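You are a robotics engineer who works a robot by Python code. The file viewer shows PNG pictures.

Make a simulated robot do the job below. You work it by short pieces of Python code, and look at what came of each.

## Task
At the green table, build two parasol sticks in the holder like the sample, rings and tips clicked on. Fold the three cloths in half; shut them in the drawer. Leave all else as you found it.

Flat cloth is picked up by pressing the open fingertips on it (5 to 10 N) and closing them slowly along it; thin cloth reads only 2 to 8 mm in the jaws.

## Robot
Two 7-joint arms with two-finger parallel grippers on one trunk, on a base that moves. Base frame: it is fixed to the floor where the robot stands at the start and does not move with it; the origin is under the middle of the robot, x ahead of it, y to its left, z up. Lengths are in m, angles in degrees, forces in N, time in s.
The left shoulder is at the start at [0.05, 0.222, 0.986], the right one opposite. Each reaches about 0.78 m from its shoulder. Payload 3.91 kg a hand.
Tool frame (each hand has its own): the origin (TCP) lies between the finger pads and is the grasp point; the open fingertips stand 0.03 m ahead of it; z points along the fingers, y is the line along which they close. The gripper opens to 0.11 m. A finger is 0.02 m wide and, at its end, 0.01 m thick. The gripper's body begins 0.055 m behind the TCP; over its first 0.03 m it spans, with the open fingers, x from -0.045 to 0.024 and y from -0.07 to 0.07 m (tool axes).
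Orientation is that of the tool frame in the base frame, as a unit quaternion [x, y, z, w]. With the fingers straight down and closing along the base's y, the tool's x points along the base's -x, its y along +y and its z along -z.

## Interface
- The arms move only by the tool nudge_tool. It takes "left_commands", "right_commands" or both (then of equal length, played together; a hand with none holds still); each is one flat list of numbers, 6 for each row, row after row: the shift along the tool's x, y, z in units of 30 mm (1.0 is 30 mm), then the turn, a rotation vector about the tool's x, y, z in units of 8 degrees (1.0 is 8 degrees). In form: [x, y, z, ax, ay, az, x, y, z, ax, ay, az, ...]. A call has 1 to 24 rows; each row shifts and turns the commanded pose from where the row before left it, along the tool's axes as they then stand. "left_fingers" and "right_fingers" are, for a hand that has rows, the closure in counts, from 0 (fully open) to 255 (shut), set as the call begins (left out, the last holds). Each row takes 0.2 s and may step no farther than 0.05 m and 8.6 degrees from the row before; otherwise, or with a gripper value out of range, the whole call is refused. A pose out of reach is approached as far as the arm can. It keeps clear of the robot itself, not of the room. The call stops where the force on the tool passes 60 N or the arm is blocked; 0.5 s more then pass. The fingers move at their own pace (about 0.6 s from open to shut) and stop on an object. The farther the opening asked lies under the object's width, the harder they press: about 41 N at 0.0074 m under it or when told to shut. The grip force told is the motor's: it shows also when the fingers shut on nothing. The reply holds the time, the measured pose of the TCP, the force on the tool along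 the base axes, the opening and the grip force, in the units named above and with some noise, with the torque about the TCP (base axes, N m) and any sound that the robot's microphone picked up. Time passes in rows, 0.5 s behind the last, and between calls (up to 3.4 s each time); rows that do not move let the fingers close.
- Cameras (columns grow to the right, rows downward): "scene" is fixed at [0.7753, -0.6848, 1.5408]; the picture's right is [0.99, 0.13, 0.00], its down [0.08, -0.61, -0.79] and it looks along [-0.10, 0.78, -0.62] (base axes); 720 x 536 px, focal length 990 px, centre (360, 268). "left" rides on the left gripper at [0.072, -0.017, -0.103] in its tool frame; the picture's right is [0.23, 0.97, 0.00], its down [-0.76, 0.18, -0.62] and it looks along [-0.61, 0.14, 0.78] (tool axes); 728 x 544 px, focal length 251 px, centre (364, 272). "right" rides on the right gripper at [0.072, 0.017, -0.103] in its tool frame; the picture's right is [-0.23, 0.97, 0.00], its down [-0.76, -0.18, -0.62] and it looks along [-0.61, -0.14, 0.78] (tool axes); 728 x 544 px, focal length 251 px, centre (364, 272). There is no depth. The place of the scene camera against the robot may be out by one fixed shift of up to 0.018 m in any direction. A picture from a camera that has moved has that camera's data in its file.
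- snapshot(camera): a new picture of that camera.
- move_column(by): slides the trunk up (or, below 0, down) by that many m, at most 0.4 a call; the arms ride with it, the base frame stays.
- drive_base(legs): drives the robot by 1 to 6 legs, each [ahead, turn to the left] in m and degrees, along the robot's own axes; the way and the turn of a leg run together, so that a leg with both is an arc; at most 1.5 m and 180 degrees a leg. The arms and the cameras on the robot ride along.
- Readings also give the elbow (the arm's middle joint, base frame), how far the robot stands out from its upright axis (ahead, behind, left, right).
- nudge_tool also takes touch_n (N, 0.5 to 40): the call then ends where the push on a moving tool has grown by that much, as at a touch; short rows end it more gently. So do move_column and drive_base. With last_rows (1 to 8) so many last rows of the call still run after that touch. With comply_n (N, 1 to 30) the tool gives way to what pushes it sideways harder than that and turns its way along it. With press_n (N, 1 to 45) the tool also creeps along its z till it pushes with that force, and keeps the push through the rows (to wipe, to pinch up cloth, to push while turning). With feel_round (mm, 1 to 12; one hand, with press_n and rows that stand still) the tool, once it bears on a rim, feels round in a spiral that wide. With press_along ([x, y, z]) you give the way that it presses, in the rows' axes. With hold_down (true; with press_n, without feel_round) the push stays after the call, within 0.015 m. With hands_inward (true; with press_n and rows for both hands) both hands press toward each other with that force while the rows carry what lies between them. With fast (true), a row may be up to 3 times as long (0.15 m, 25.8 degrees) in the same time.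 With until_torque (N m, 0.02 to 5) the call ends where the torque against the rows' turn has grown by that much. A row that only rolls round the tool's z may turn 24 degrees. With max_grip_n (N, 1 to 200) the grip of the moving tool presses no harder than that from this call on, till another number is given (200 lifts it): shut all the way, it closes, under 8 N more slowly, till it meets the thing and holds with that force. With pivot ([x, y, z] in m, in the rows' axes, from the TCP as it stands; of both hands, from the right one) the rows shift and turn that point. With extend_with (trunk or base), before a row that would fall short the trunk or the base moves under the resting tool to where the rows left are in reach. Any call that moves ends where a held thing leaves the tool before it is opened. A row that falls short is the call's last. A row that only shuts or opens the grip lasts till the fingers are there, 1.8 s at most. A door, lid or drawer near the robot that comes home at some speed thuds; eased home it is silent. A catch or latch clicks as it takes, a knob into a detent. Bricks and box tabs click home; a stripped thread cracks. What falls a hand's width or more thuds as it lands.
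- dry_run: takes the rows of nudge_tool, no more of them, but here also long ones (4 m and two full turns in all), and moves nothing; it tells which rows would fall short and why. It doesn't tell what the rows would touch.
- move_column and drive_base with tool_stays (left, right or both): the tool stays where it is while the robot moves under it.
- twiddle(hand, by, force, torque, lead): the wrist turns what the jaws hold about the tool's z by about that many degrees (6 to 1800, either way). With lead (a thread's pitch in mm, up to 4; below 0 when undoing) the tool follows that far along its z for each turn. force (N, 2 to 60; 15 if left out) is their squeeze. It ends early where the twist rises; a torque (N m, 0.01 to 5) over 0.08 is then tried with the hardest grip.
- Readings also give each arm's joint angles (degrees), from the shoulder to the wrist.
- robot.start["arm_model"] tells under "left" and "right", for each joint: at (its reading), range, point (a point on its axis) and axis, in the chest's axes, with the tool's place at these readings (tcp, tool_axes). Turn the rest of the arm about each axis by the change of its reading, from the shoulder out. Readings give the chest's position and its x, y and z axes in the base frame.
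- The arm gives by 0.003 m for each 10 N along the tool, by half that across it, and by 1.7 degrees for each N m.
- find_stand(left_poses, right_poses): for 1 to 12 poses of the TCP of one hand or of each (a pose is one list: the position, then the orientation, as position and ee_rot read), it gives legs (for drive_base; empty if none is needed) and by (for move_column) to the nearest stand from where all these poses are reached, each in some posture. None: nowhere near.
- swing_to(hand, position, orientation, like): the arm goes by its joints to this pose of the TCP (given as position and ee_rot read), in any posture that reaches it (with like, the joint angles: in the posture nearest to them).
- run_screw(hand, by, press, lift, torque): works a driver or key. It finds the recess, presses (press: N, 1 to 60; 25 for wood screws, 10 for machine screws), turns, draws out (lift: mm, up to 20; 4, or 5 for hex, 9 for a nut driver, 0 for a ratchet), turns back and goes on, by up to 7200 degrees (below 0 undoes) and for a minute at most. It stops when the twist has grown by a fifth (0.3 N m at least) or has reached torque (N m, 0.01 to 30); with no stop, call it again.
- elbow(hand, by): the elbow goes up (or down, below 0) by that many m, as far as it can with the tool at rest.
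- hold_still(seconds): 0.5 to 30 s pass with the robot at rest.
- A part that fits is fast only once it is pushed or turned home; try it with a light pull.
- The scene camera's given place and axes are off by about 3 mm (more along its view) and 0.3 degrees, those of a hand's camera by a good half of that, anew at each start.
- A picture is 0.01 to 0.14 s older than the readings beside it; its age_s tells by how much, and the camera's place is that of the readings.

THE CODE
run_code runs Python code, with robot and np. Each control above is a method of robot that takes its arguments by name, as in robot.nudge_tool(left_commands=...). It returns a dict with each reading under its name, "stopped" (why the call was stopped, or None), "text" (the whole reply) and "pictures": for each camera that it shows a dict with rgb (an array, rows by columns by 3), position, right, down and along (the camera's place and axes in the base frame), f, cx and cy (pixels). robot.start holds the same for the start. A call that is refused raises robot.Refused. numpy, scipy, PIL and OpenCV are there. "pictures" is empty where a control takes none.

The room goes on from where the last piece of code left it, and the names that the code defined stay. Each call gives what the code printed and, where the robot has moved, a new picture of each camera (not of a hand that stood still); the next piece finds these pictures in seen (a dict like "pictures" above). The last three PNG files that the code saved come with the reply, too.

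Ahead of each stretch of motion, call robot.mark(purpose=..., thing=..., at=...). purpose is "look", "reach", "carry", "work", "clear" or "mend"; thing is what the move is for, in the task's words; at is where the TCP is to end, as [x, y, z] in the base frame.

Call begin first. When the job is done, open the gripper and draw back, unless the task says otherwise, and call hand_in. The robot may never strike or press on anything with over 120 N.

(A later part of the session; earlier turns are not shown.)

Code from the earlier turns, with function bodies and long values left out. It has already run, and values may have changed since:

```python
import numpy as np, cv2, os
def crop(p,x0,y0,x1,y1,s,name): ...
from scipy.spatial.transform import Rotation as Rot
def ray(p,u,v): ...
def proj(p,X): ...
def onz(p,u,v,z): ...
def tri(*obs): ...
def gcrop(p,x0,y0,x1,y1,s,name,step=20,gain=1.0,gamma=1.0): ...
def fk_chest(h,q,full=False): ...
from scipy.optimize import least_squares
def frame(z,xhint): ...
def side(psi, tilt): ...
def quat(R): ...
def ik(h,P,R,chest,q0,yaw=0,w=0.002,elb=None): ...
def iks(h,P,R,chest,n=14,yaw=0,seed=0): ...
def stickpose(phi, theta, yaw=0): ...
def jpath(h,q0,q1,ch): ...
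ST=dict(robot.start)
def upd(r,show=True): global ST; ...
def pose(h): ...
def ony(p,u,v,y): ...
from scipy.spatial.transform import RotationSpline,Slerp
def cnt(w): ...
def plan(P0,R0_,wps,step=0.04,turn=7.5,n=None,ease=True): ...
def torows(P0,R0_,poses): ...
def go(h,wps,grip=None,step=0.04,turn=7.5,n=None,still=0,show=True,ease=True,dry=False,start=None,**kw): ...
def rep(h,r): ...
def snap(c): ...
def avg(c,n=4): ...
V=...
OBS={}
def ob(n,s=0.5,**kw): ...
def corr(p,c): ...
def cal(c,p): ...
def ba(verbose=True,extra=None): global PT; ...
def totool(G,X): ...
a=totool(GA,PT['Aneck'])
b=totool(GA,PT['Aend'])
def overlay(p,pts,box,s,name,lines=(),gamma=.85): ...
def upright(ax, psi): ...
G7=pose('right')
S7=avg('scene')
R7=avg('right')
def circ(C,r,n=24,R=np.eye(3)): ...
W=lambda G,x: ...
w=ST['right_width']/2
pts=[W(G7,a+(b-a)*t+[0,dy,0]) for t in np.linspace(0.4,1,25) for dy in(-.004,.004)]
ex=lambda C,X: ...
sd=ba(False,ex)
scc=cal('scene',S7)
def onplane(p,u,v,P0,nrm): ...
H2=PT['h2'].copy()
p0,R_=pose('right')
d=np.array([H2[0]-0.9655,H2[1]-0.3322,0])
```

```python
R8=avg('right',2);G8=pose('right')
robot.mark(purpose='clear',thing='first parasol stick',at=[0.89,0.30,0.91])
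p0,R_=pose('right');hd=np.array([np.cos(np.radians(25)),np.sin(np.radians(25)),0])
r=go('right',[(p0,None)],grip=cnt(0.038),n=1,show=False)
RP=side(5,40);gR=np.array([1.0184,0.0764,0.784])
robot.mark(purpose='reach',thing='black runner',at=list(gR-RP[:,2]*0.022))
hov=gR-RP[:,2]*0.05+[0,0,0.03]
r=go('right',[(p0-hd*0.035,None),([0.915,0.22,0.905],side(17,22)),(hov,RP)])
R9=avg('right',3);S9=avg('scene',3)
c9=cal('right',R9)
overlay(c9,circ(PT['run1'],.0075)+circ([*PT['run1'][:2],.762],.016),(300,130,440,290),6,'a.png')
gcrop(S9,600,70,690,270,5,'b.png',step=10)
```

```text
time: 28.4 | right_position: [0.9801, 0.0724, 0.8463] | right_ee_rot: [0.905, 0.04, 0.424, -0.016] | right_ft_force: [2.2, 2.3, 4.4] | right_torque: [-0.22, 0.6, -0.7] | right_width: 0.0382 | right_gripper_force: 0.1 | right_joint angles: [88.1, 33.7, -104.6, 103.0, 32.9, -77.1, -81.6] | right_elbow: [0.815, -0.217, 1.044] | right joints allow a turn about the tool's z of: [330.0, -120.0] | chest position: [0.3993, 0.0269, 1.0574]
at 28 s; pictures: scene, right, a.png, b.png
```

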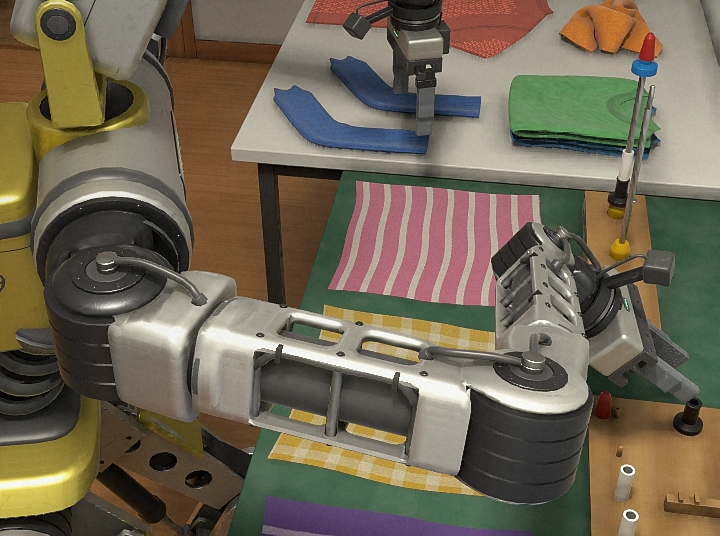

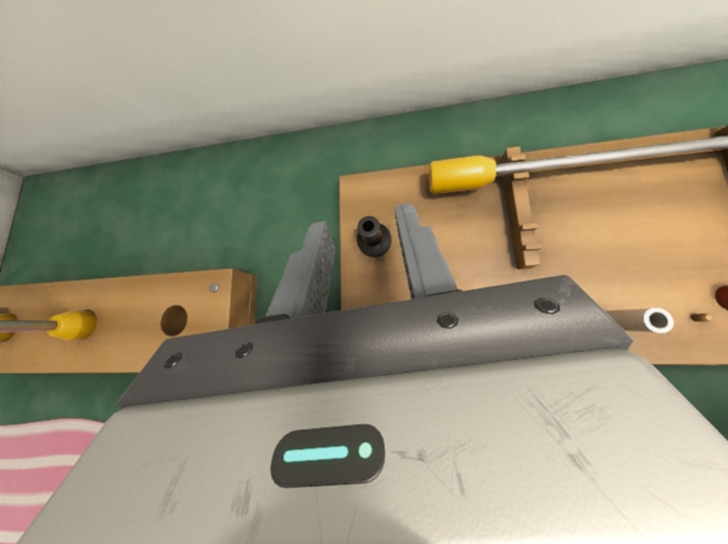

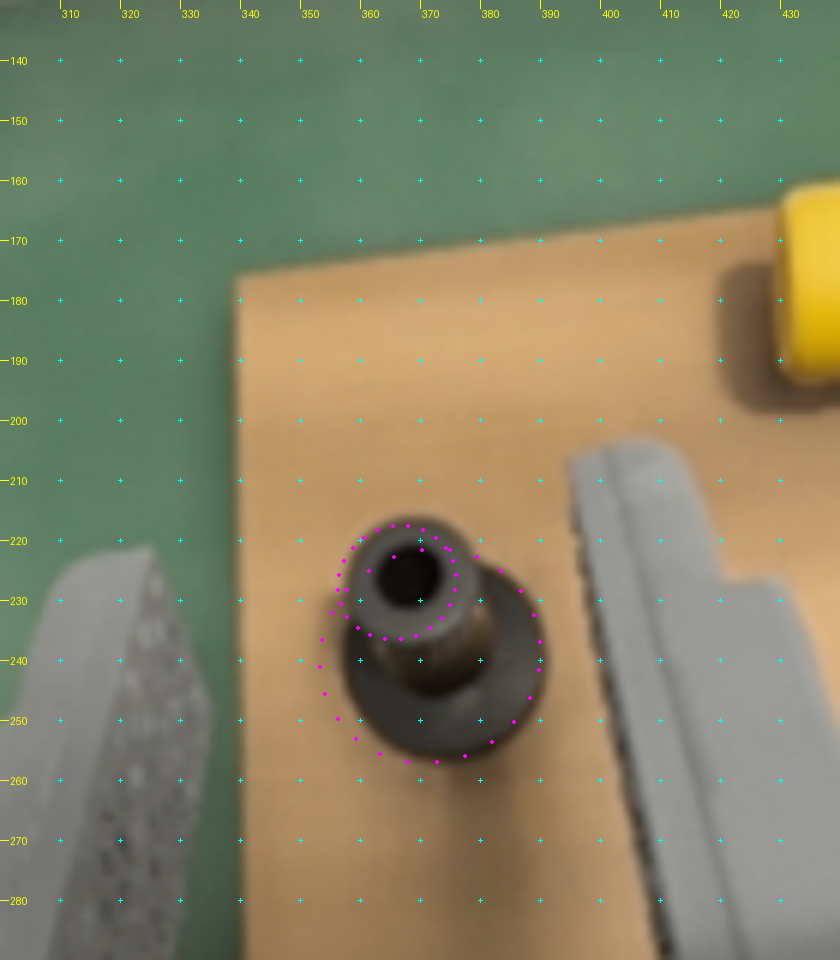

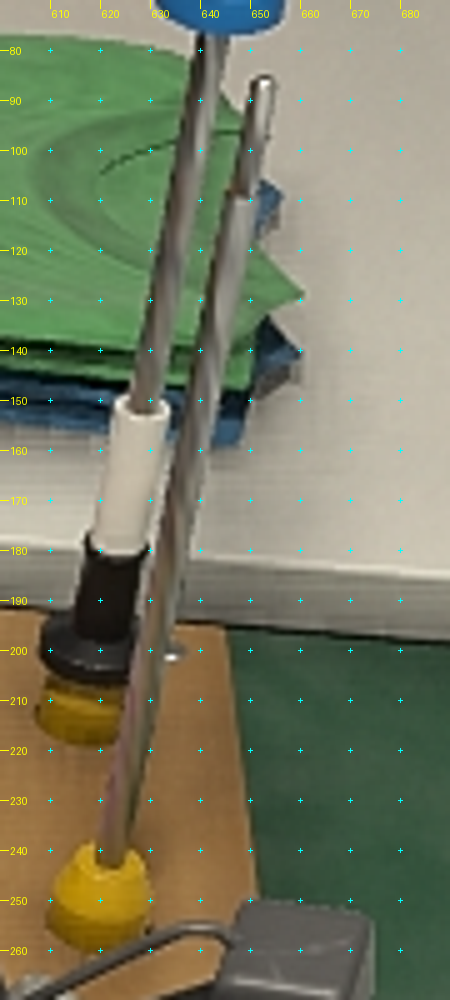

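```python
from scipy.ndimage import map_coordinates,gaussian_filter1d
def gray(p,wts=(1/3,1/3,1/3)):return p['rgb'].astype(float)@np.array(wts)
def fitc(p,C,r,pol,win=0.0025,R=np.eye(3),wts=(1/3,1/3,1/3),arc=(0,360),fixr=False,n=48,it=3,show=True):
    g=gray(p,wts);C=np.array(C,float)
    for k in range(it):
        pts=[];ws=[]
        for t in np.radians(np.linspace(*arc,n,endpoint=False)):
            e=R@[np.cos(t),np.sin(t),0];rr=np.linspace(max(r-win,1e-4),r+win,61)
            uv=np.array([proj(p,C+e*x) for x in rr])-0.5
            pr=map_coordinates(g,[uv[:,1],uv[:,0]],order=3,mode='nearest',prefilter=False)
            d=np.gradient(gaussian_filter1d(pr,1.5,mode='nearest'));d=d*pol if pol else abs(d)
            i=int(np.argmax(d))
            if 1<i<59 and d[i]>0:
                i+=0.5*(d[i-1]-d[i+1])/(d[i-1]-2*d[i]+d[i+1]-1e-12);x=np.interp(i,np.arange(61),rr);pts.append([x*np.cos(t),x*np.sin(t)])
        pts=np.array(pts)
        s=least_squares(lambda c:np.r_[(np.linalg.norm(pts-c[:2],axis=1)-c[2])*1e3,(c[2]-r)*(1e5 if fixr else 0)],[0,0,r],loss='cauchy',f_scale=.15,x_scale=1e-3)
        C=C+R@[s.x[0],s.x[1],0];r=s.x[2];win=max(win*.7,.0012)
    if show:print('circle',C.round(4),'dia',round(2*r*1e3,2),'px',proj(p,C).round(2),'n',len(pts),'med',np.median(abs(s.fun)).round(2))
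    return C,r,proj(p,C)
V['R9']=('right',R9)
u1=fitc(c9,onz(c9,368,226,PT['run1'][2]),.0042,1)[2]
fitc(c9,onz(c9,368,226,PT['run1'][2]),.0085,0,arc=(-80,100),win=.0015)
fitc(c9,onz(c9,374,240,.762),.015,1,arc=(70,300))
u2=fitc(c9,onz(c9,658.5,320.5,PT['sl1'][2]),.0045,1,win=.002)[2];fitc(c9,onz(c9,658.5,320.5,PT['sl1'][2]),.007,-1,win=.002)
u3=fitc(c9,onz(c9,174,320,.787),.013,1)[2]
ob('run1',0.3,R9=u1);ob('sl1',0.3,R9=u2);ob('h1',0.3,R9=u3);ob('screw',R9=(213.7,288.3,1))
sd=ba(False,ex)
for n in('h1','h2','run1','sl1','sl2','stip','yFL'):print(n,PT[n],sd[n])
print(proj(cal('right',R9),PT['run1']),u1)
```

```text
circle [1.0189 0.0759 0.7908] dia 8.51 px [368.27 226.16] n 48 med 0.02
circle [1.0184 0.0758 0.7908] dia 17.07 px [368.55 226.8 ] n 48 med 0.03
circle [1.0166 0.0751 0.762 ] dia 29.16 px [374.57 240.77] n 48 med 0.09
circle [ 0.9395 -0.084   0.799 ] dia 8.55 px [658.56 320.29] n 48 med 0.04
circle [ 0.9395 -0.084   0.799 ] dia 14.0 px [658.58 320.36] n 48 med 0.05
circle [0.9596 0.2416 0.787 ] dia 24.94 px [173.96 320.52] n 48 med 0.04
scene [1.3 7.8 3.7] [ 0.24 -0.44 -0.01] sd [2.9 2.9 2.8]
right [-2.6  2.7  1.5] [0.17 0.21 0.4 ] sd [0.8 0.9 1.1]
left [-0.5  0.4  0.7] [-0.03  0.13 -0.06] sd [1.2 1.2 1.2]
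h1 [0.9602 0.2412 0.7879] [0.0008 0.0011 0.0013]
h2 [0.9624 0.3314 0.7879] [0.0008 0.0014 0.0013]
run1 [1.0181 0.0782 0.7905] [0.0012 0.0009 0.0014]
sl1 [ 0.937  -0.0552  0.8274] [0.001  0.0008 0.0011]
sl2 [ 0.9411 -0.0842  0.7999] [0.0009 0.0009 0.0012]
stip [0.9652 0.425  1.0403] [0.0012 0.0019 0.0009]
yFL [0.8663 0.2074 0.7534] [0.0008 0.0008 0.0012]
[367.9569 226.3895] [368.2666 226.1573]
at 28 s; pictures: none, as the robot has not moved
```

```python
OBS['sl1'].pop('R9');ob('sl2',0.3,R9=u2)
sd=ba(False,ex)
for n in('h1','h2','run1','sl1','sl2','stip','yFL'):print(n,PT[n],sd[n])
c9=cal('right',R9);X=onz(c9,*u1,PT['run1'][2]);print(X)
gR=np.array([X[0],X[1],0.784])
tg=gR-RP[:,2]*0.021
r=go('right',[(tg-RP[:,2]*0.015+[0,0,0.008],RP),(tg,RP)],step=0.02)
R10a=avg('right',2)
r=go('right',[(pose('right')[0],None)],grip=255,n=1,still=1,max_grip_n=25)
G10=pose('right');R10=avg('right',3)
gcrop(R10,300,140,440,290,6,'a.png',step=10,gamma=.7)
```

```text
scene [-5.   4.7  2.2] [ 0.06 -0.21 -0.  ] sd [2.5 2.7 2.5]
right [0.5 1.4 0.5] [-0.07 -0.08  0.01] sd [0.6 0.7 1. ]
left [-0.1 -0.5  1. ] [ 0.01  0.11 -0.02] sd [1.2 1.1 1.2]
h1 [0.9592 0.2408 0.7874] [0.0007 0.001  0.0012]
h2 [0.9615 0.331  0.7874] [0.0007 0.0013 0.0012]
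run1 [1.0177 0.0757 0.7927] [0.0008 0.0006 0.0011]
sl1 [ 0.9409 -0.0305  0.7993] [0.0007 0.0009 0.0011]
sl2 [ 0.9395 -0.0842  0.7987] [0.0007 0.0006 0.0008]
stip [0.964  0.4231 1.041 ] [0.0011 0.0018 0.0008]
yFL [0.8654 0.2072 0.7522] [0.0007 0.0007 0.0011]
[1.0179 0.0756 0.7927]
time: 29.5 | right_position: [1.0017, 0.075, 0.7971] | right_ee_rot: [0.906, 0.038, 0.421, -0.019] | right_ft_force: [2.9, 0.8, 4.3] | right_torque: [-0.1, 0.44, -0.32] | right_width: 0.0382 | right_gripper_force: 0.1 | right_joint angles: [82.6, 31.3, -106.2, 94.3, 28.7, -70.3, -80.7] | right_elbow: [0.815, -0.206, 1.0181] | right joints allow a turn about the tool's z of: [330.0, -120.0] | chest position: [0.3993, 0.0269, 1.0574]
time: 30.9 | right_position: [1.0015, 0.075, 0.7971] | right_ee_rot: [0.906, 0.038, 0.421, -0.02] | right_ft_force: [2.9, 0.9, 4.4] | right_mean force: [2.93, 0.84, 4.29] | right_torque: [-0.1, 0.45, -0.33] | right_width: 0.014 | right_gripper_force: 21.8 | right_joint angles: [82.6, 31.3, -106.2, 94.3, 28.7, -70.3, -80.7] | right_elbow: [0.815, -0.206, 1.0181] | right joints allow a turn about the tool's z of: [330.0, -120.0] | chest position: [0.3993, 0.0269, 1.0574]
at 31 s; pictures: scene, right, a.png
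```

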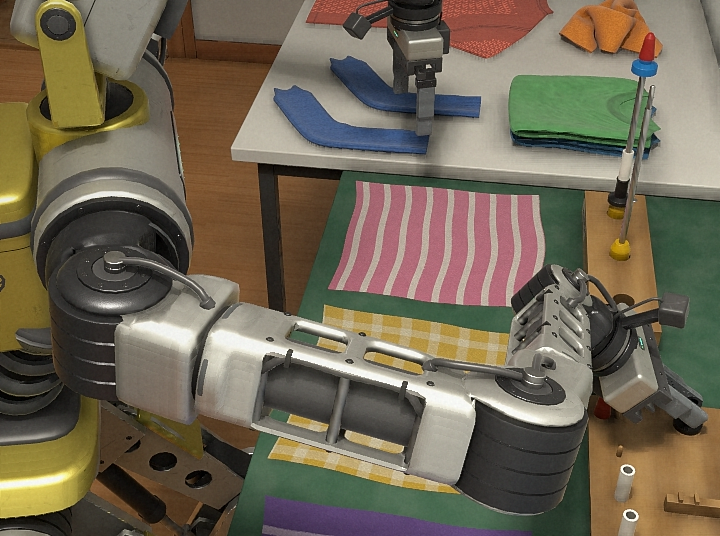

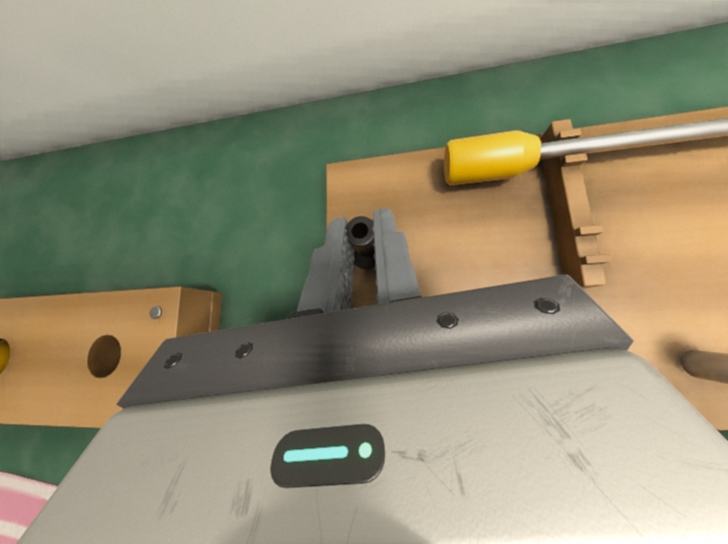

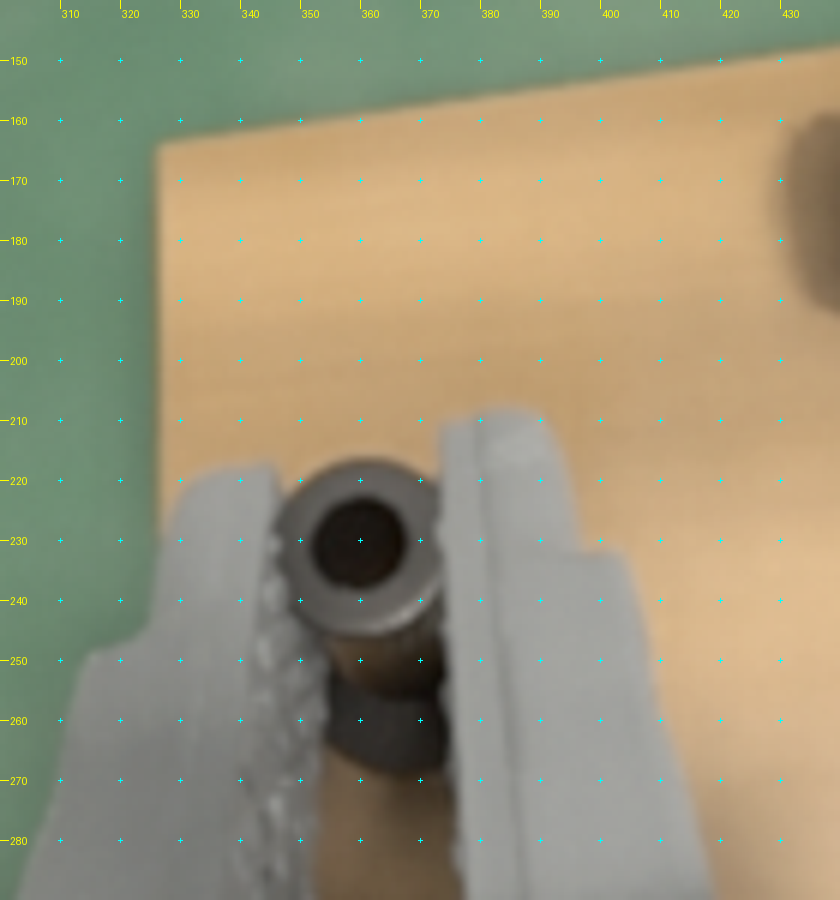

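```python
V['R10a']=('right',R10a)
c=cal('right',R10a);ob('run1',0.3,R10a=fitc(c,PT['run1'],.00425,1,win=.002)[2])
ob('h1',0.3,R10a=fitc(c,PT['h1'],.0125,1)[2]);sd=ba(False,ex);print(PT['run1'],PT['h1'],PT['h2'])
c=cal('right',R10);Ct=fitc(c,PT['run1'],.00425,1,win=.002)[0]
ZB=0.7578
PART=dict(top=totool(G10,Ct),ax=G10[1][2].copy(),h=Ct[2]-ZB);PART['bot']=PART['top']-PART['ax']*PART['h'];print(PART)
def standR(ax,psi):
    R=side(psi,-np.degrees(np.arctan2(ax[2],ax[0])));v=R@ax
    return Rot.from_rotvec(np.cross(v,[0,0,1])).as_matrix()@R
PSI=25;RT=standR(PART['ax'],PSI);hd=np.array([np.cos(np.radians(PSI)),np.sin(np.radians(PSI)),0])
TOP=np.array([0.9615,0.331,1.0215])
def at(X,R,pt):return np.array(X)-R@pt
robot.mark(purpose='carry',thing='black runner',at=list(at([*TOP[:2],0.81],RT,PART['bot'])))
p0,R_=pose('right')
Rm=side(15,40)
wps=[(p0+[0,0,0.04],None),(at([0.96,0.2,0.98],Rm,PART['bot']),Rm),(at(TOP-hd*0.028+[0,0,0.02],RT,PART['bot']),RT)]
r=go('right',wps)
G11=pose('right');R11=avg('right',3);S11=avg('scene',3)
overlay(cal('right',R11),circ(TOP,.003,12),(310,150,420,290),7,'a.png')
overlay(cal('scene',S11),circ(TOP,.003,8)+circ(W(G11,PART['bot']),.0146),(600,20,690,130),8,'b.png')
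```

```text
circle [1.0175 0.0759 0.7927] dia 8.66 px [360.95 230.63] n 48 med 0.04
circle [0.959  0.241  0.7874] dia 25.03 px [104.54 356.16] n 48 med 0.06
scene [-4.9  4.8  2.3] [ 0.07 -0.22 -0.  ] sd [2.5 2.7 2.4]
right [0.5 1.3 0.5] [-0.08 -0.07  0.02] sd [0.5 0.6 0.9]
left [-0.1 -0.6  1. ] [ 0.01  0.11 -0.02] sd [1.2 1.1 1.2]
[1.0177 0.0757 0.7926] [0.9592 0.2408 0.7874] [0.9615 0.331  0.7874]
circle [1.0175 0.0766 0.7926] dia 8.79 px [359.88 230.63] n 48 med 0.03
{'top': array([ 0.0069, -0.0002,  0.0152]), 'ax': array([ 0.7644, -0.0042, -0.6447]), 'h': np.float64(0.03476791637371357), 'bot': array([-0.0197, -0.0001,  0.0376])}
time: 33.7 | right_position: [0.9213, 0.3127, 1.0809] | right_ee_rot: [0.885, 0.195, 0.413, -0.091] | right_ft_force: [0.7, 1.7, 0.4] | right_torque: [-0.23, -0.1, -0.44] | right_width: 0.014 | right_gripper_force: 21.8 | right_joint angles: [108.8, -3.8, -87.4, 64.7, 61.1, -77.5, -113.2] | right_elbow: [0.771, -0.032, 1.152] | right joints allow a turn about the tool's z of: [310.0, -60.0] | chest position: [0.3993, 0.0269, 1.0558]
at 34 s; pictures: scene, right, a.png, b.png
```

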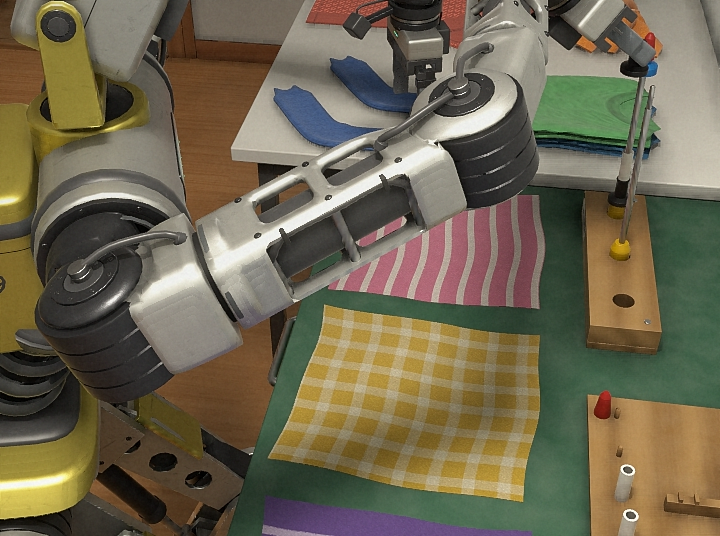

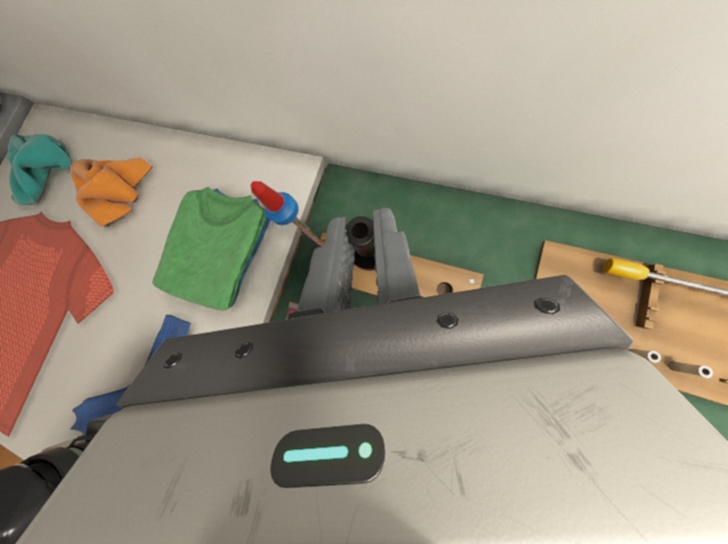

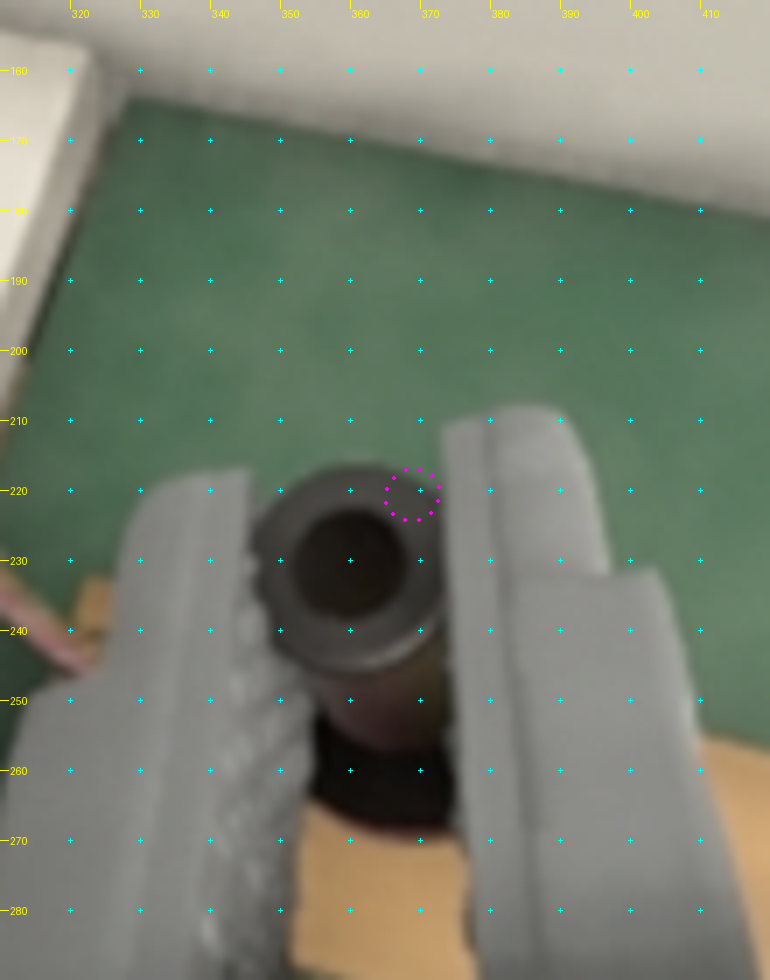

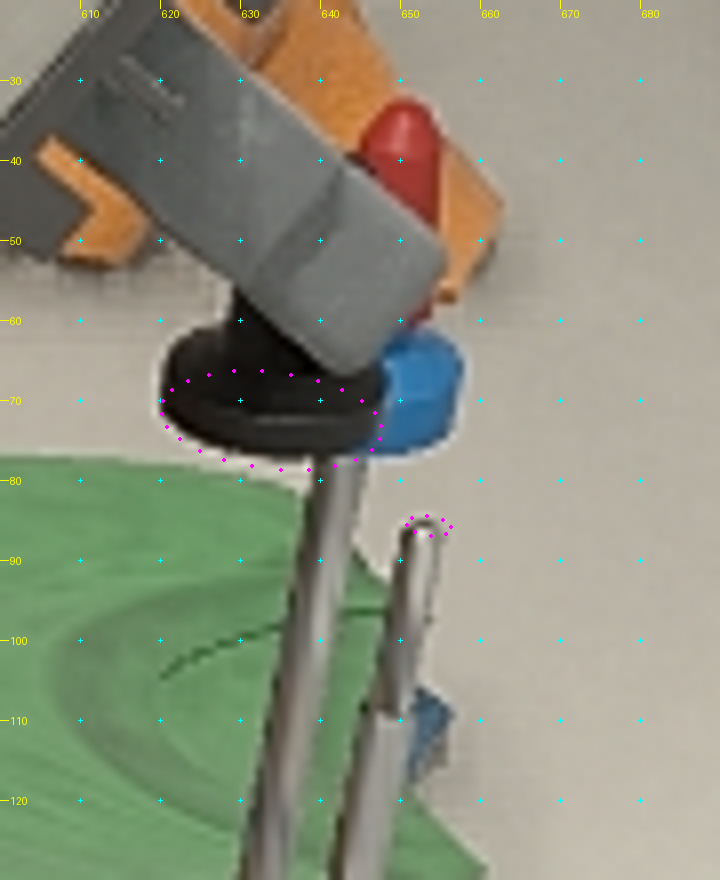

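```python
TOP=np.array([0.9609,0.331,1.0215])
r=go('right',[(at(TOP+[0,0,0.010],RT,PART['bot']),RT)],step=0.02,show=False)
G=pose('right');print(W(G,PART['bot']))
r=go('right',[(at(TOP+[0,0,-0.05],RT,PART['bot']),RT)],step=0.005,touch_n=5,ease=False)
G12=pose('right');print(W(G12,PART['bot']));R12=avg('right',2);S12=avg('scene',2)
overlay(cal('right',R12),circ(TOP,.003,12),(310,150,420,290),7,'a.png')
overlay(cal('scene',S12),circ(TOP,.003,8)+circ(W(G12,PART['bot']),.0146),(600,50,690,160),8,'b.png')
```

```text
[0.9611 0.3308 1.0315]
time: 37.8 | right_position: [0.9469, 0.3242, 1.0108] | right_ee_rot: [0.886, 0.199, 0.409, -0.094] | right_ft_force: [0.9, 3.6, 2.8] | right_torque: [-0.34, 0.1, -0.57] | right_width: 0.014 | right_gripper_force: 22.1 | right_joint angles: [101.0, -4.9, -90.9, 61.3, 55.7, -70.7, -112.4] | right_elbow: [0.779, -0.024, 1.112] | right joints allow a turn about the tool's z of: [320.0, -60.0] | chest position: [0.3993, 0.0269, 1.0558]
[0.9612 0.3312 0.9714]
at 38 s; pictures: scene, right, a.png, b.png
```

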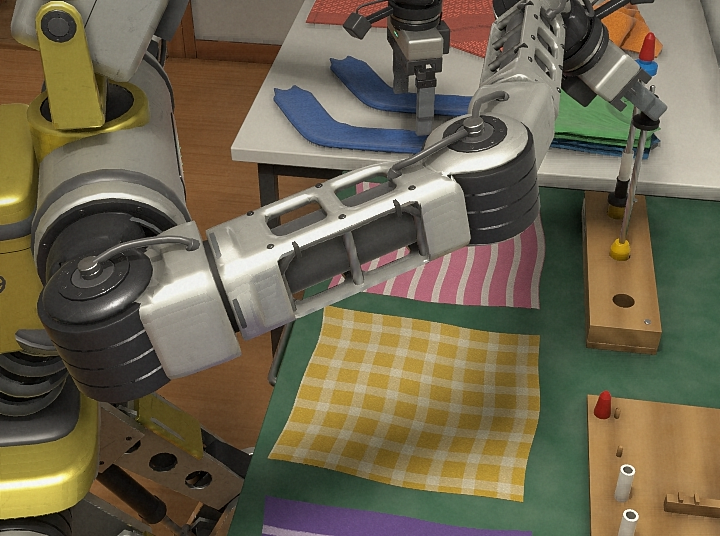

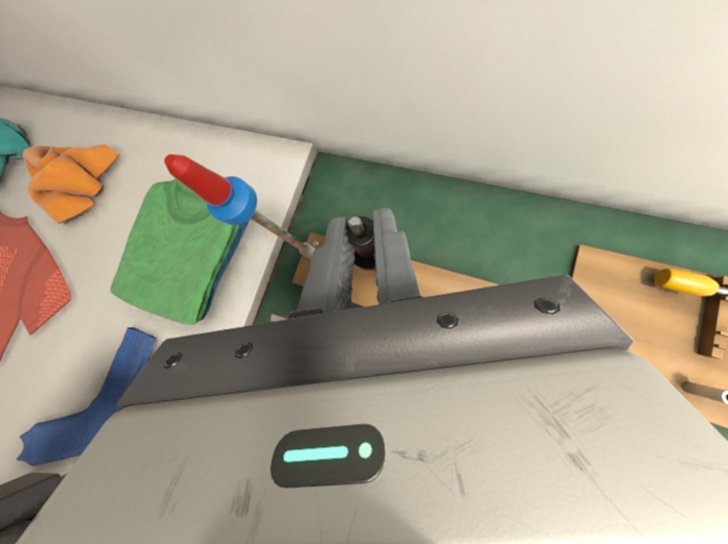

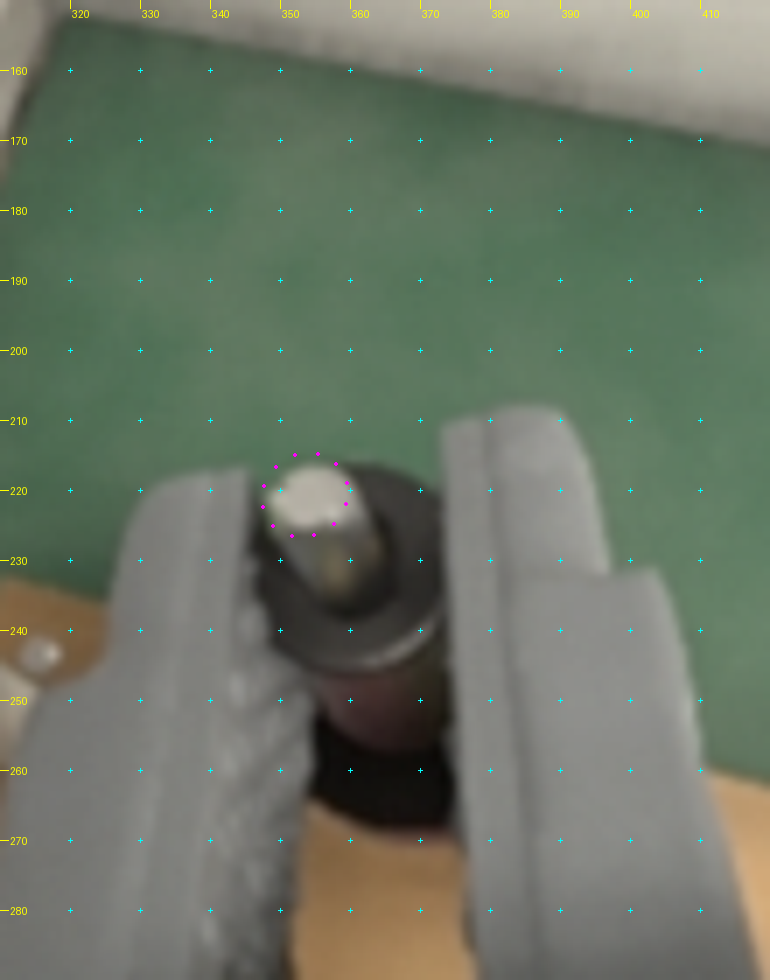

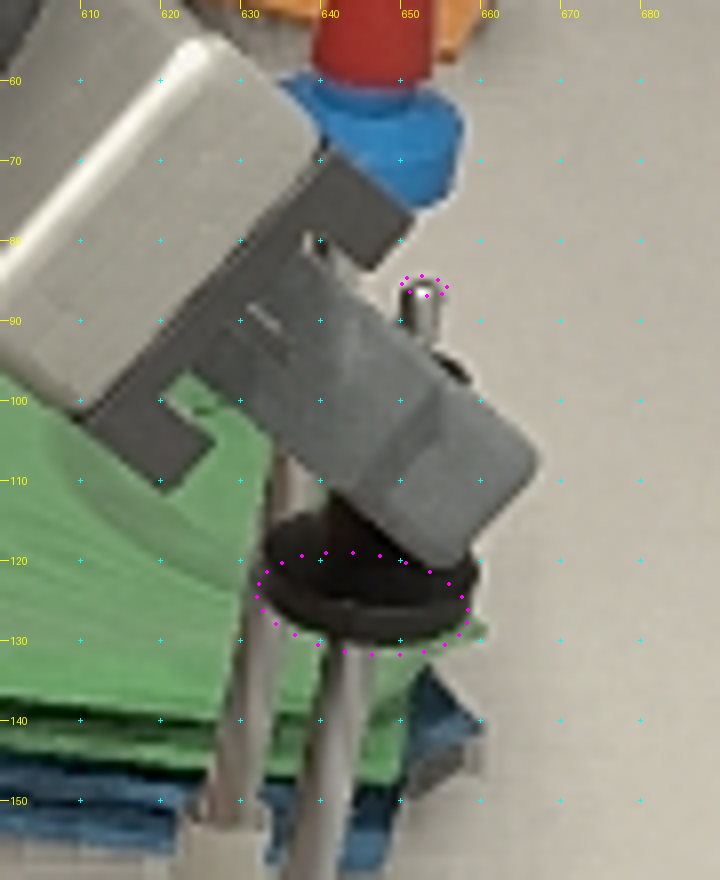

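```python
print(fitc(cal('right',R12),TOP,.0027,-1,win=.0012))
BOT=np.array([0.9614,0.331,0.8075])
r=go('right',[(at(BOT+[0,0,0.014],RT,PART['bot']),RT)],step=0.022)
r=go('right',[(at(BOT+[0,0,-0.005],RT,PART['bot']),RT)],step=0.004,touch_n=5,ease=False)
G13=pose('right');print(W(G13,PART['bot']));S13=avg('scene',2)
gcrop(S13,580,150,690,280,7,'b.png',step=10)
```

```text
circle [0.9609 0.3302 1.0215] dia 4.79 px [355.18 221.14] n 48 med 0.2
(array([0.9609, 0.3302, 1.0215]), np.float64(0.002395892705795468), array([355.176 , 221.1363]))
time: 39.9 | right_position: [0.9473, 0.3248, 0.8603] | right_ee_rot: [0.886, 0.194, 0.411, -0.095] | right_ft_force: [0.1, 1.7, 1.7] | right_torque: [-0.3, 0.14, -0.18] | right_width: 0.014 | right_gripper_force: 21.8 | right_joint angles: [86.8, -5.6, -101.0, 61.5, 42.3, -61.3, -99.6] | right_elbow: [0.782, -0.019, 1.036] | right joints allow a turn about the tool's z of: [260.0, -90.0] | chest position: [0.3993, 0.0269, 1.0561]
time: 41.8 | right_position: [0.9468, 0.3242, 0.8451] | right_ee_rot: [0.885, 0.196, 0.412, -0.096] | right_ft_force: [0.8, 1.6, 2.7] | right_torque: [-0.3, 0.21, -0.36] | right_width: 0.014 | right_gripper_force: 21.7 | right_joint angles: [86.0, -6.1, -103.3, 60.8, 41.6, -59.7, -97.7] | right_elbow: [0.78, -0.018, 1.032] | right joints allow a turn about the tool's z of: [260.0, -90.0] | chest position: [0.3993, 0.0269, 1.0566] | stopped in row 5 (right hand): the force on the tool changed by as much as was asked; the commanded pose now lies on the row's line, as far along as the tool got
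STOPPED stopped in row 5 (right hand): the force on the tool changed by as much as was asked; the commanded pose now lies on the row's line, as far along as the tool got
[0.9613 0.3315 0.8059]
at 42 s; pictures: scene, right, b.png
```

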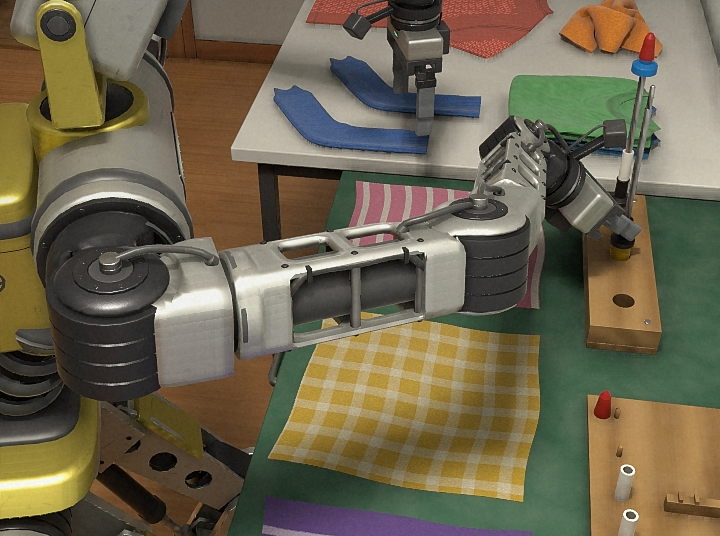

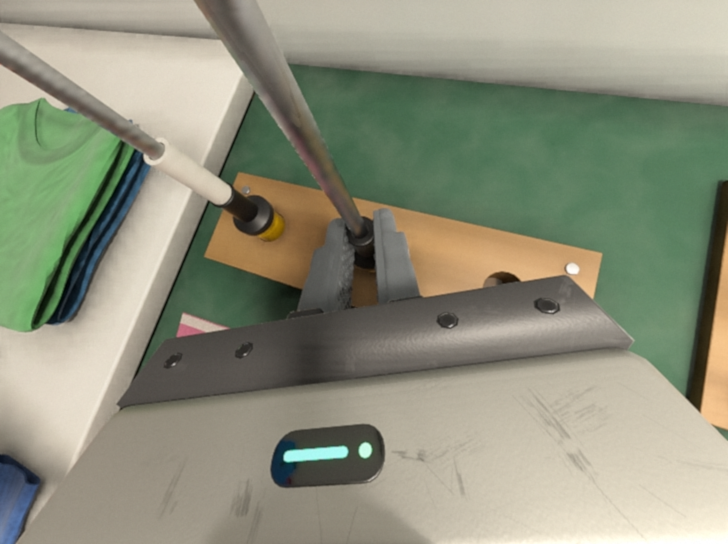

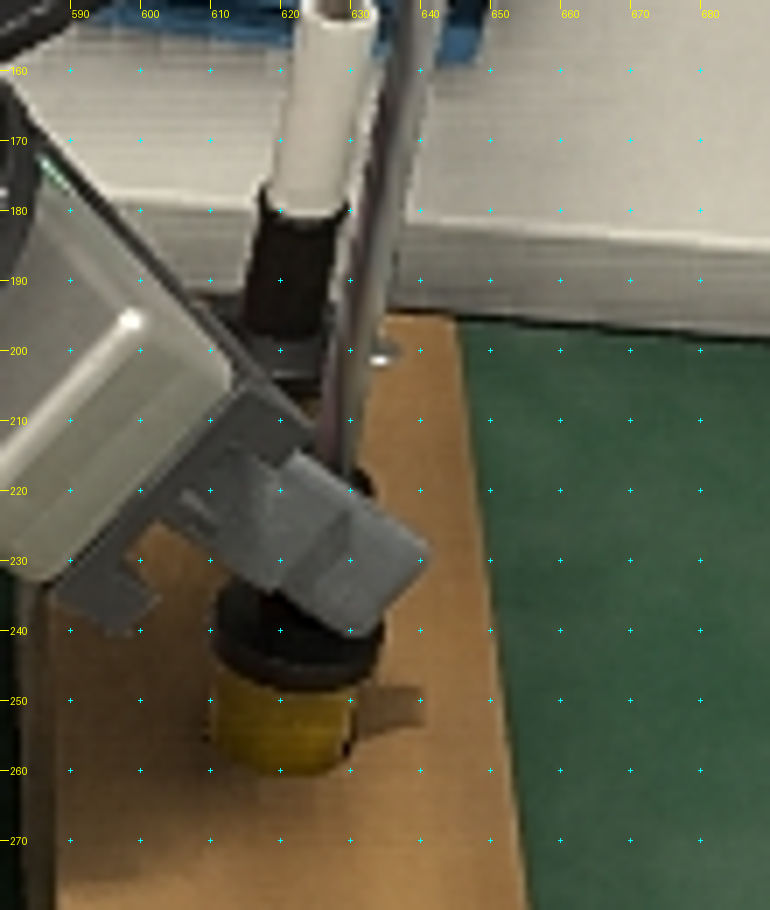

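```python
def leave_and_hover(prev,thing,X,zg,psi,tilt=40,op=0.038,via=None,back=0.04):
    global RP
    p0,R_=pose('right')
    robot.mark(purpose='clear',thing=prev,at=list(p0-R_[:,2]*back))
    go('right',[(p0,None)],grip=cnt(op),n=1,show=False)
    RP=side(psi,tilt);g=np.array([X[0],X[1],zg])
    robot.mark(purpose='reach',thing=thing,at=list(g-RP[:,2]*0.021))
    hov=g-RP[:,2]*0.045+[0,0,0.03]
    p1=p0-R_[:,2]*back
    Rm=Slerp([0,1],Rot.from_matrix([R_,RP]))(0.4).as_matrix()
    mid=p1*0.6+hov*0.4;mid[0]=min(mid[0],p1[0]-0.012);mid[2]=max(mid[2],0.885)
    return go('right',[(p1,None)]+(via or [(mid,Rm)])+[(hov,RP)])
r=leave_and_hover('black runner','white sleeve',PT['sl1'],0.787,0)
R14=avg('right',3);S14=avg('scene',3);c=cal('right',R14)
Cs=fitc(c,PT['sl1'],.00425,1,win=.002)[0]
overlay(c,circ(Cs,.007),(300,150,480,300),5,'a.png')
overlay(cal('scene',S14),circ(TOP,.003,8),(600,70,690,270),5,'b.png')
```

```text
time: 45.1 | right_position: [0.9056, -0.0302, 0.8463] | right_ee_rot: [0.906, 0.0, 0.423, -0.001] | right_ft_force: [2.2, 2.4, 2.6] | right_torque: [-0.07, 0.22, -0.54] | right_width: 0.0382 | right_gripper_force: 0.1 | right_joint angles: [92.1, 51.3, -112.8, 129.2, 28.0, -85.9, -70.9] | right_elbow: [0.786, -0.304, 1.057] | right joints allow a turn about the tool's z of: [330.0, -120.0] | chest position: [0.3993, 0.027, 1.0576]
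circle [ 0.9405 -0.0294  0.7992] dia 8.36 px [366.92 226.55] n 48 med 0.03
at 45 s; pictures: scene, right, a.png, b.png
```

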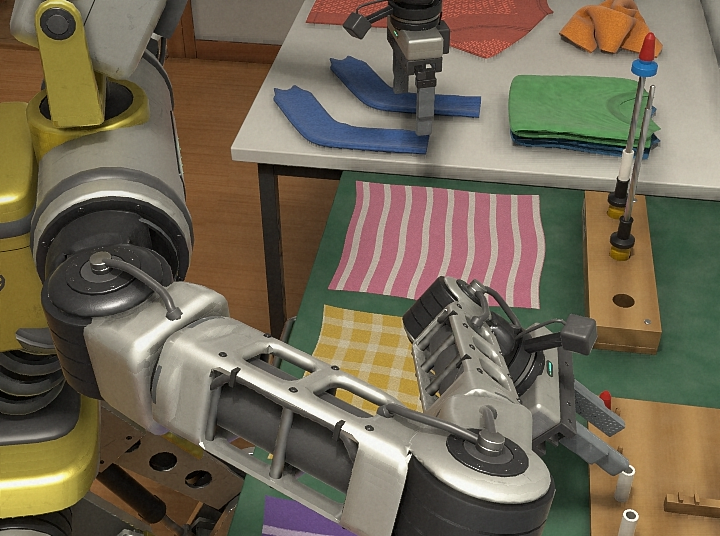

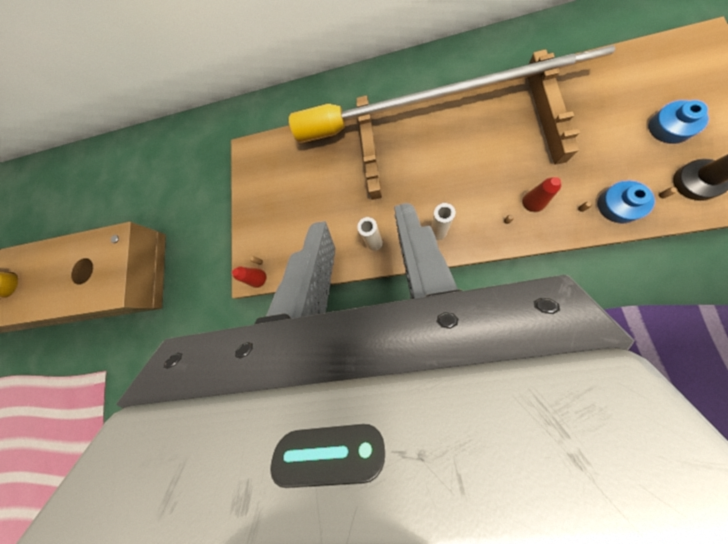

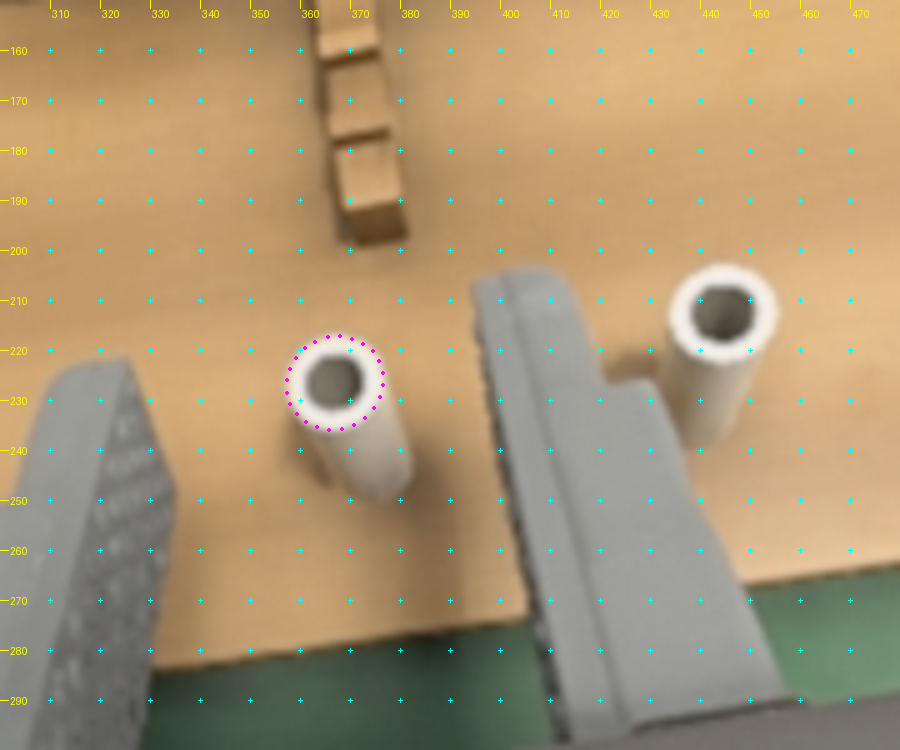

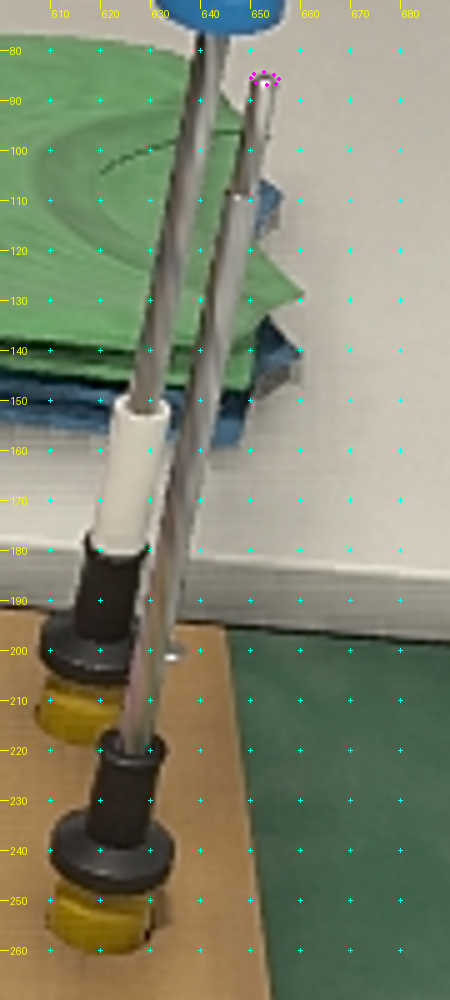

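```python
gcrop(R14,500,80,728,240,6,'c.png',step=10)
def grab(X,zg,deep=0.021,f=25):
    tg=np.array([X[0],X[1],zg])-RP[:,2]*deep
    go('right',[(tg-RP[:,2]*0.015+[0,0,0.008],RP),(tg,RP)],step=0.02,show=False)
    pre=avg('right',2)
    go('right',[(pose('right')[0],None)],grip=255,n=1,still=1,max_grip_n=f)
    return pre,pose('right'),avg('right',3)
def mkpart(G,Ct):
    d=dict(top=totool(G,Ct),ax=G[1][2].copy(),h=Ct[2]-ZB);d['bot']=d['top']-d['ax']*d['h'];print(d);return d
def carry(thing,TOP,off=0.0,up=0.010,zend=0.84):
    global RT,hd
    RT=standR(PART['ax'],PSI);hd=np.array([np.cos(np.radians(PSI)),np.sin(np.radians(PSI)),0])
    robot.mark(purpose='carry',thing=thing,at=list(at([*TOP[:2],zend],RT,PART['bot'])))
    p0,R_=pose('right');b0=W((p0,R_),PART['bot'])
    Rm=Slerp([0,1],Rot.from_matrix([R_,RT]))(0.75).as_matrix()
    end=TOP-hd*off+[0,0,up]
    wps=[(p0+[0,0,0.045],None),(at([TOP[0]-0.025-off*.7,TOP[1]-0.085,TOP[2]+0.005],Rm,PART['bot']),Rm),(at(end+[0,0,0.012],RT,PART['bot']),RT),(at(end,RT,PART['bot']),RT)]
    return go('right',wps)
pre,G15,R15=grab(Cs,0.788)
V['R14']=('right',R14);V['R15a']=('right',pre)
ob('sl1',0.3,R14=proj(c,Cs),R15a=fitc(cal('right',pre),Cs,.00425,1,win=.002)[2])
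ob('sl2',0.3,R14=fitc(c,PT['sl2'],.00425,1,win=.002)[2]);ob('h1',0.3,R14=fitc(c,PT['h1'],.0125,1)[2])
sd=ba(False,ex);print(PT['sl1'],PT['h1'],PT['h2'])
Ct=fitc(cal('right',R15),PT['sl1'],.00425,1,win=.002)[0];PART=mkpart(G15,Ct)
TOP=np.array([0.9608,0.3305,1.0215])
if 0.009<ST['right_width']<0.015:
    r=carry('white sleeve',TOP)
    G16=pose('right');S16=avg('scene',3);R16=avg('right',2);print(W(G16,PART['bot']));fitc(cal('right',R16),W(G16,PART['top']),.00425,1,win=.002);print(W(G16,PART['top']))
    overlay(cal('scene',S16),circ(TOP,.003,8)+circ(W(G16,PART['bot']),.007,12),(620,30,690,120),10,'b.png')
```

```text
time: 47.9 | right_position: [0.9247, -0.03, 0.8018] | right_ee_rot: [0.906, 0.002, 0.423, 0.003] | right_ft_force: [1.0, 1.6, 1.5] | right_mean force: [1.26, 1.9, 1.98] | right_torque: [-0.21, 0.07, -0.53] | right_width: 0.0125 | right_gripper_force: 24.1 | right_joint angles: [86.6, 49.1, -115.0, 121.8, 22.2, -81.0, -69.4] | right_elbow: [0.79, -0.295, 1.037] | right joints allow a turn about the tool's z of: [330.0, -120.0] | chest position: [0.3993, 0.0269, 1.0576]
circle [ 0.9408 -0.0292  0.7992] dia 8.68 px [358.93 229.06] n 48 med 0.02
circle [ 0.9393 -0.0836  0.7986] dia 8.41 px [444.64 212.7 ] n 48 med 0.04
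circle [0.9587 0.2405 0.7874] dia 24.61 px [ 82.14 271.21] n 48 med 0.06
scene [-4.6  4.4  3. ] [ 0.05 -0.23  0.02] sd [2.3 2.7 2.2]
right [0.9 1.4 0.7] [-0.07 -0.1   0.03] sd [0.5 0.6 0.9]
left [-0.1 -0.6  1.1] [ 0.01  0.12 -0.02] sd [1.2 1.1 1.2]
[ 0.9409 -0.0297  0.7986] [0.9591 0.241  0.7871] [0.9614 0.3312 0.787 ]
circle [ 0.9409 -0.0302  0.7986] dia 8.82 px [359.45 229.4 ] n 48 med 0.03
{'top': array([0.0079, 0.0002, 0.0145]), 'ax': array([ 0.7666,  0.0071, -0.642 ]), 'h': np.float64(0.040758037762070654), 'bot': array([-0.0233, -0.0001,  0.0407])}
time: 51.2 | right_position: [0.9471, 0.3233, 1.0767] | right_ee_rot: [0.885, 0.196, 0.413, -0.089] | right_ft_force: [0.8, 3.0, 1.8] | right_torque: [-0.47, 0.05, -0.26] | right_width: 0.0125 | right_gripper_force: 24.4 | right_joint angles: [108.3, -7.1, -89.5, 55.3, 62.8, -72.9, -118.0] | right_elbow: [0.764, -0.017, 1.15] | right joints allow a turn about the tool's z of: [310.0, -50.0] | chest position: [0.3993, 0.027, 1.0573]
[0.9618 0.33   1.0327]
circle [0.9619 0.3298 1.0734] dia 8.88 px [359.44 229.3 ] n 48 med 0.03
[0.9619 0.3299 1.0734]
at 51 s; pictures: scene, right, c.png, b.png
```

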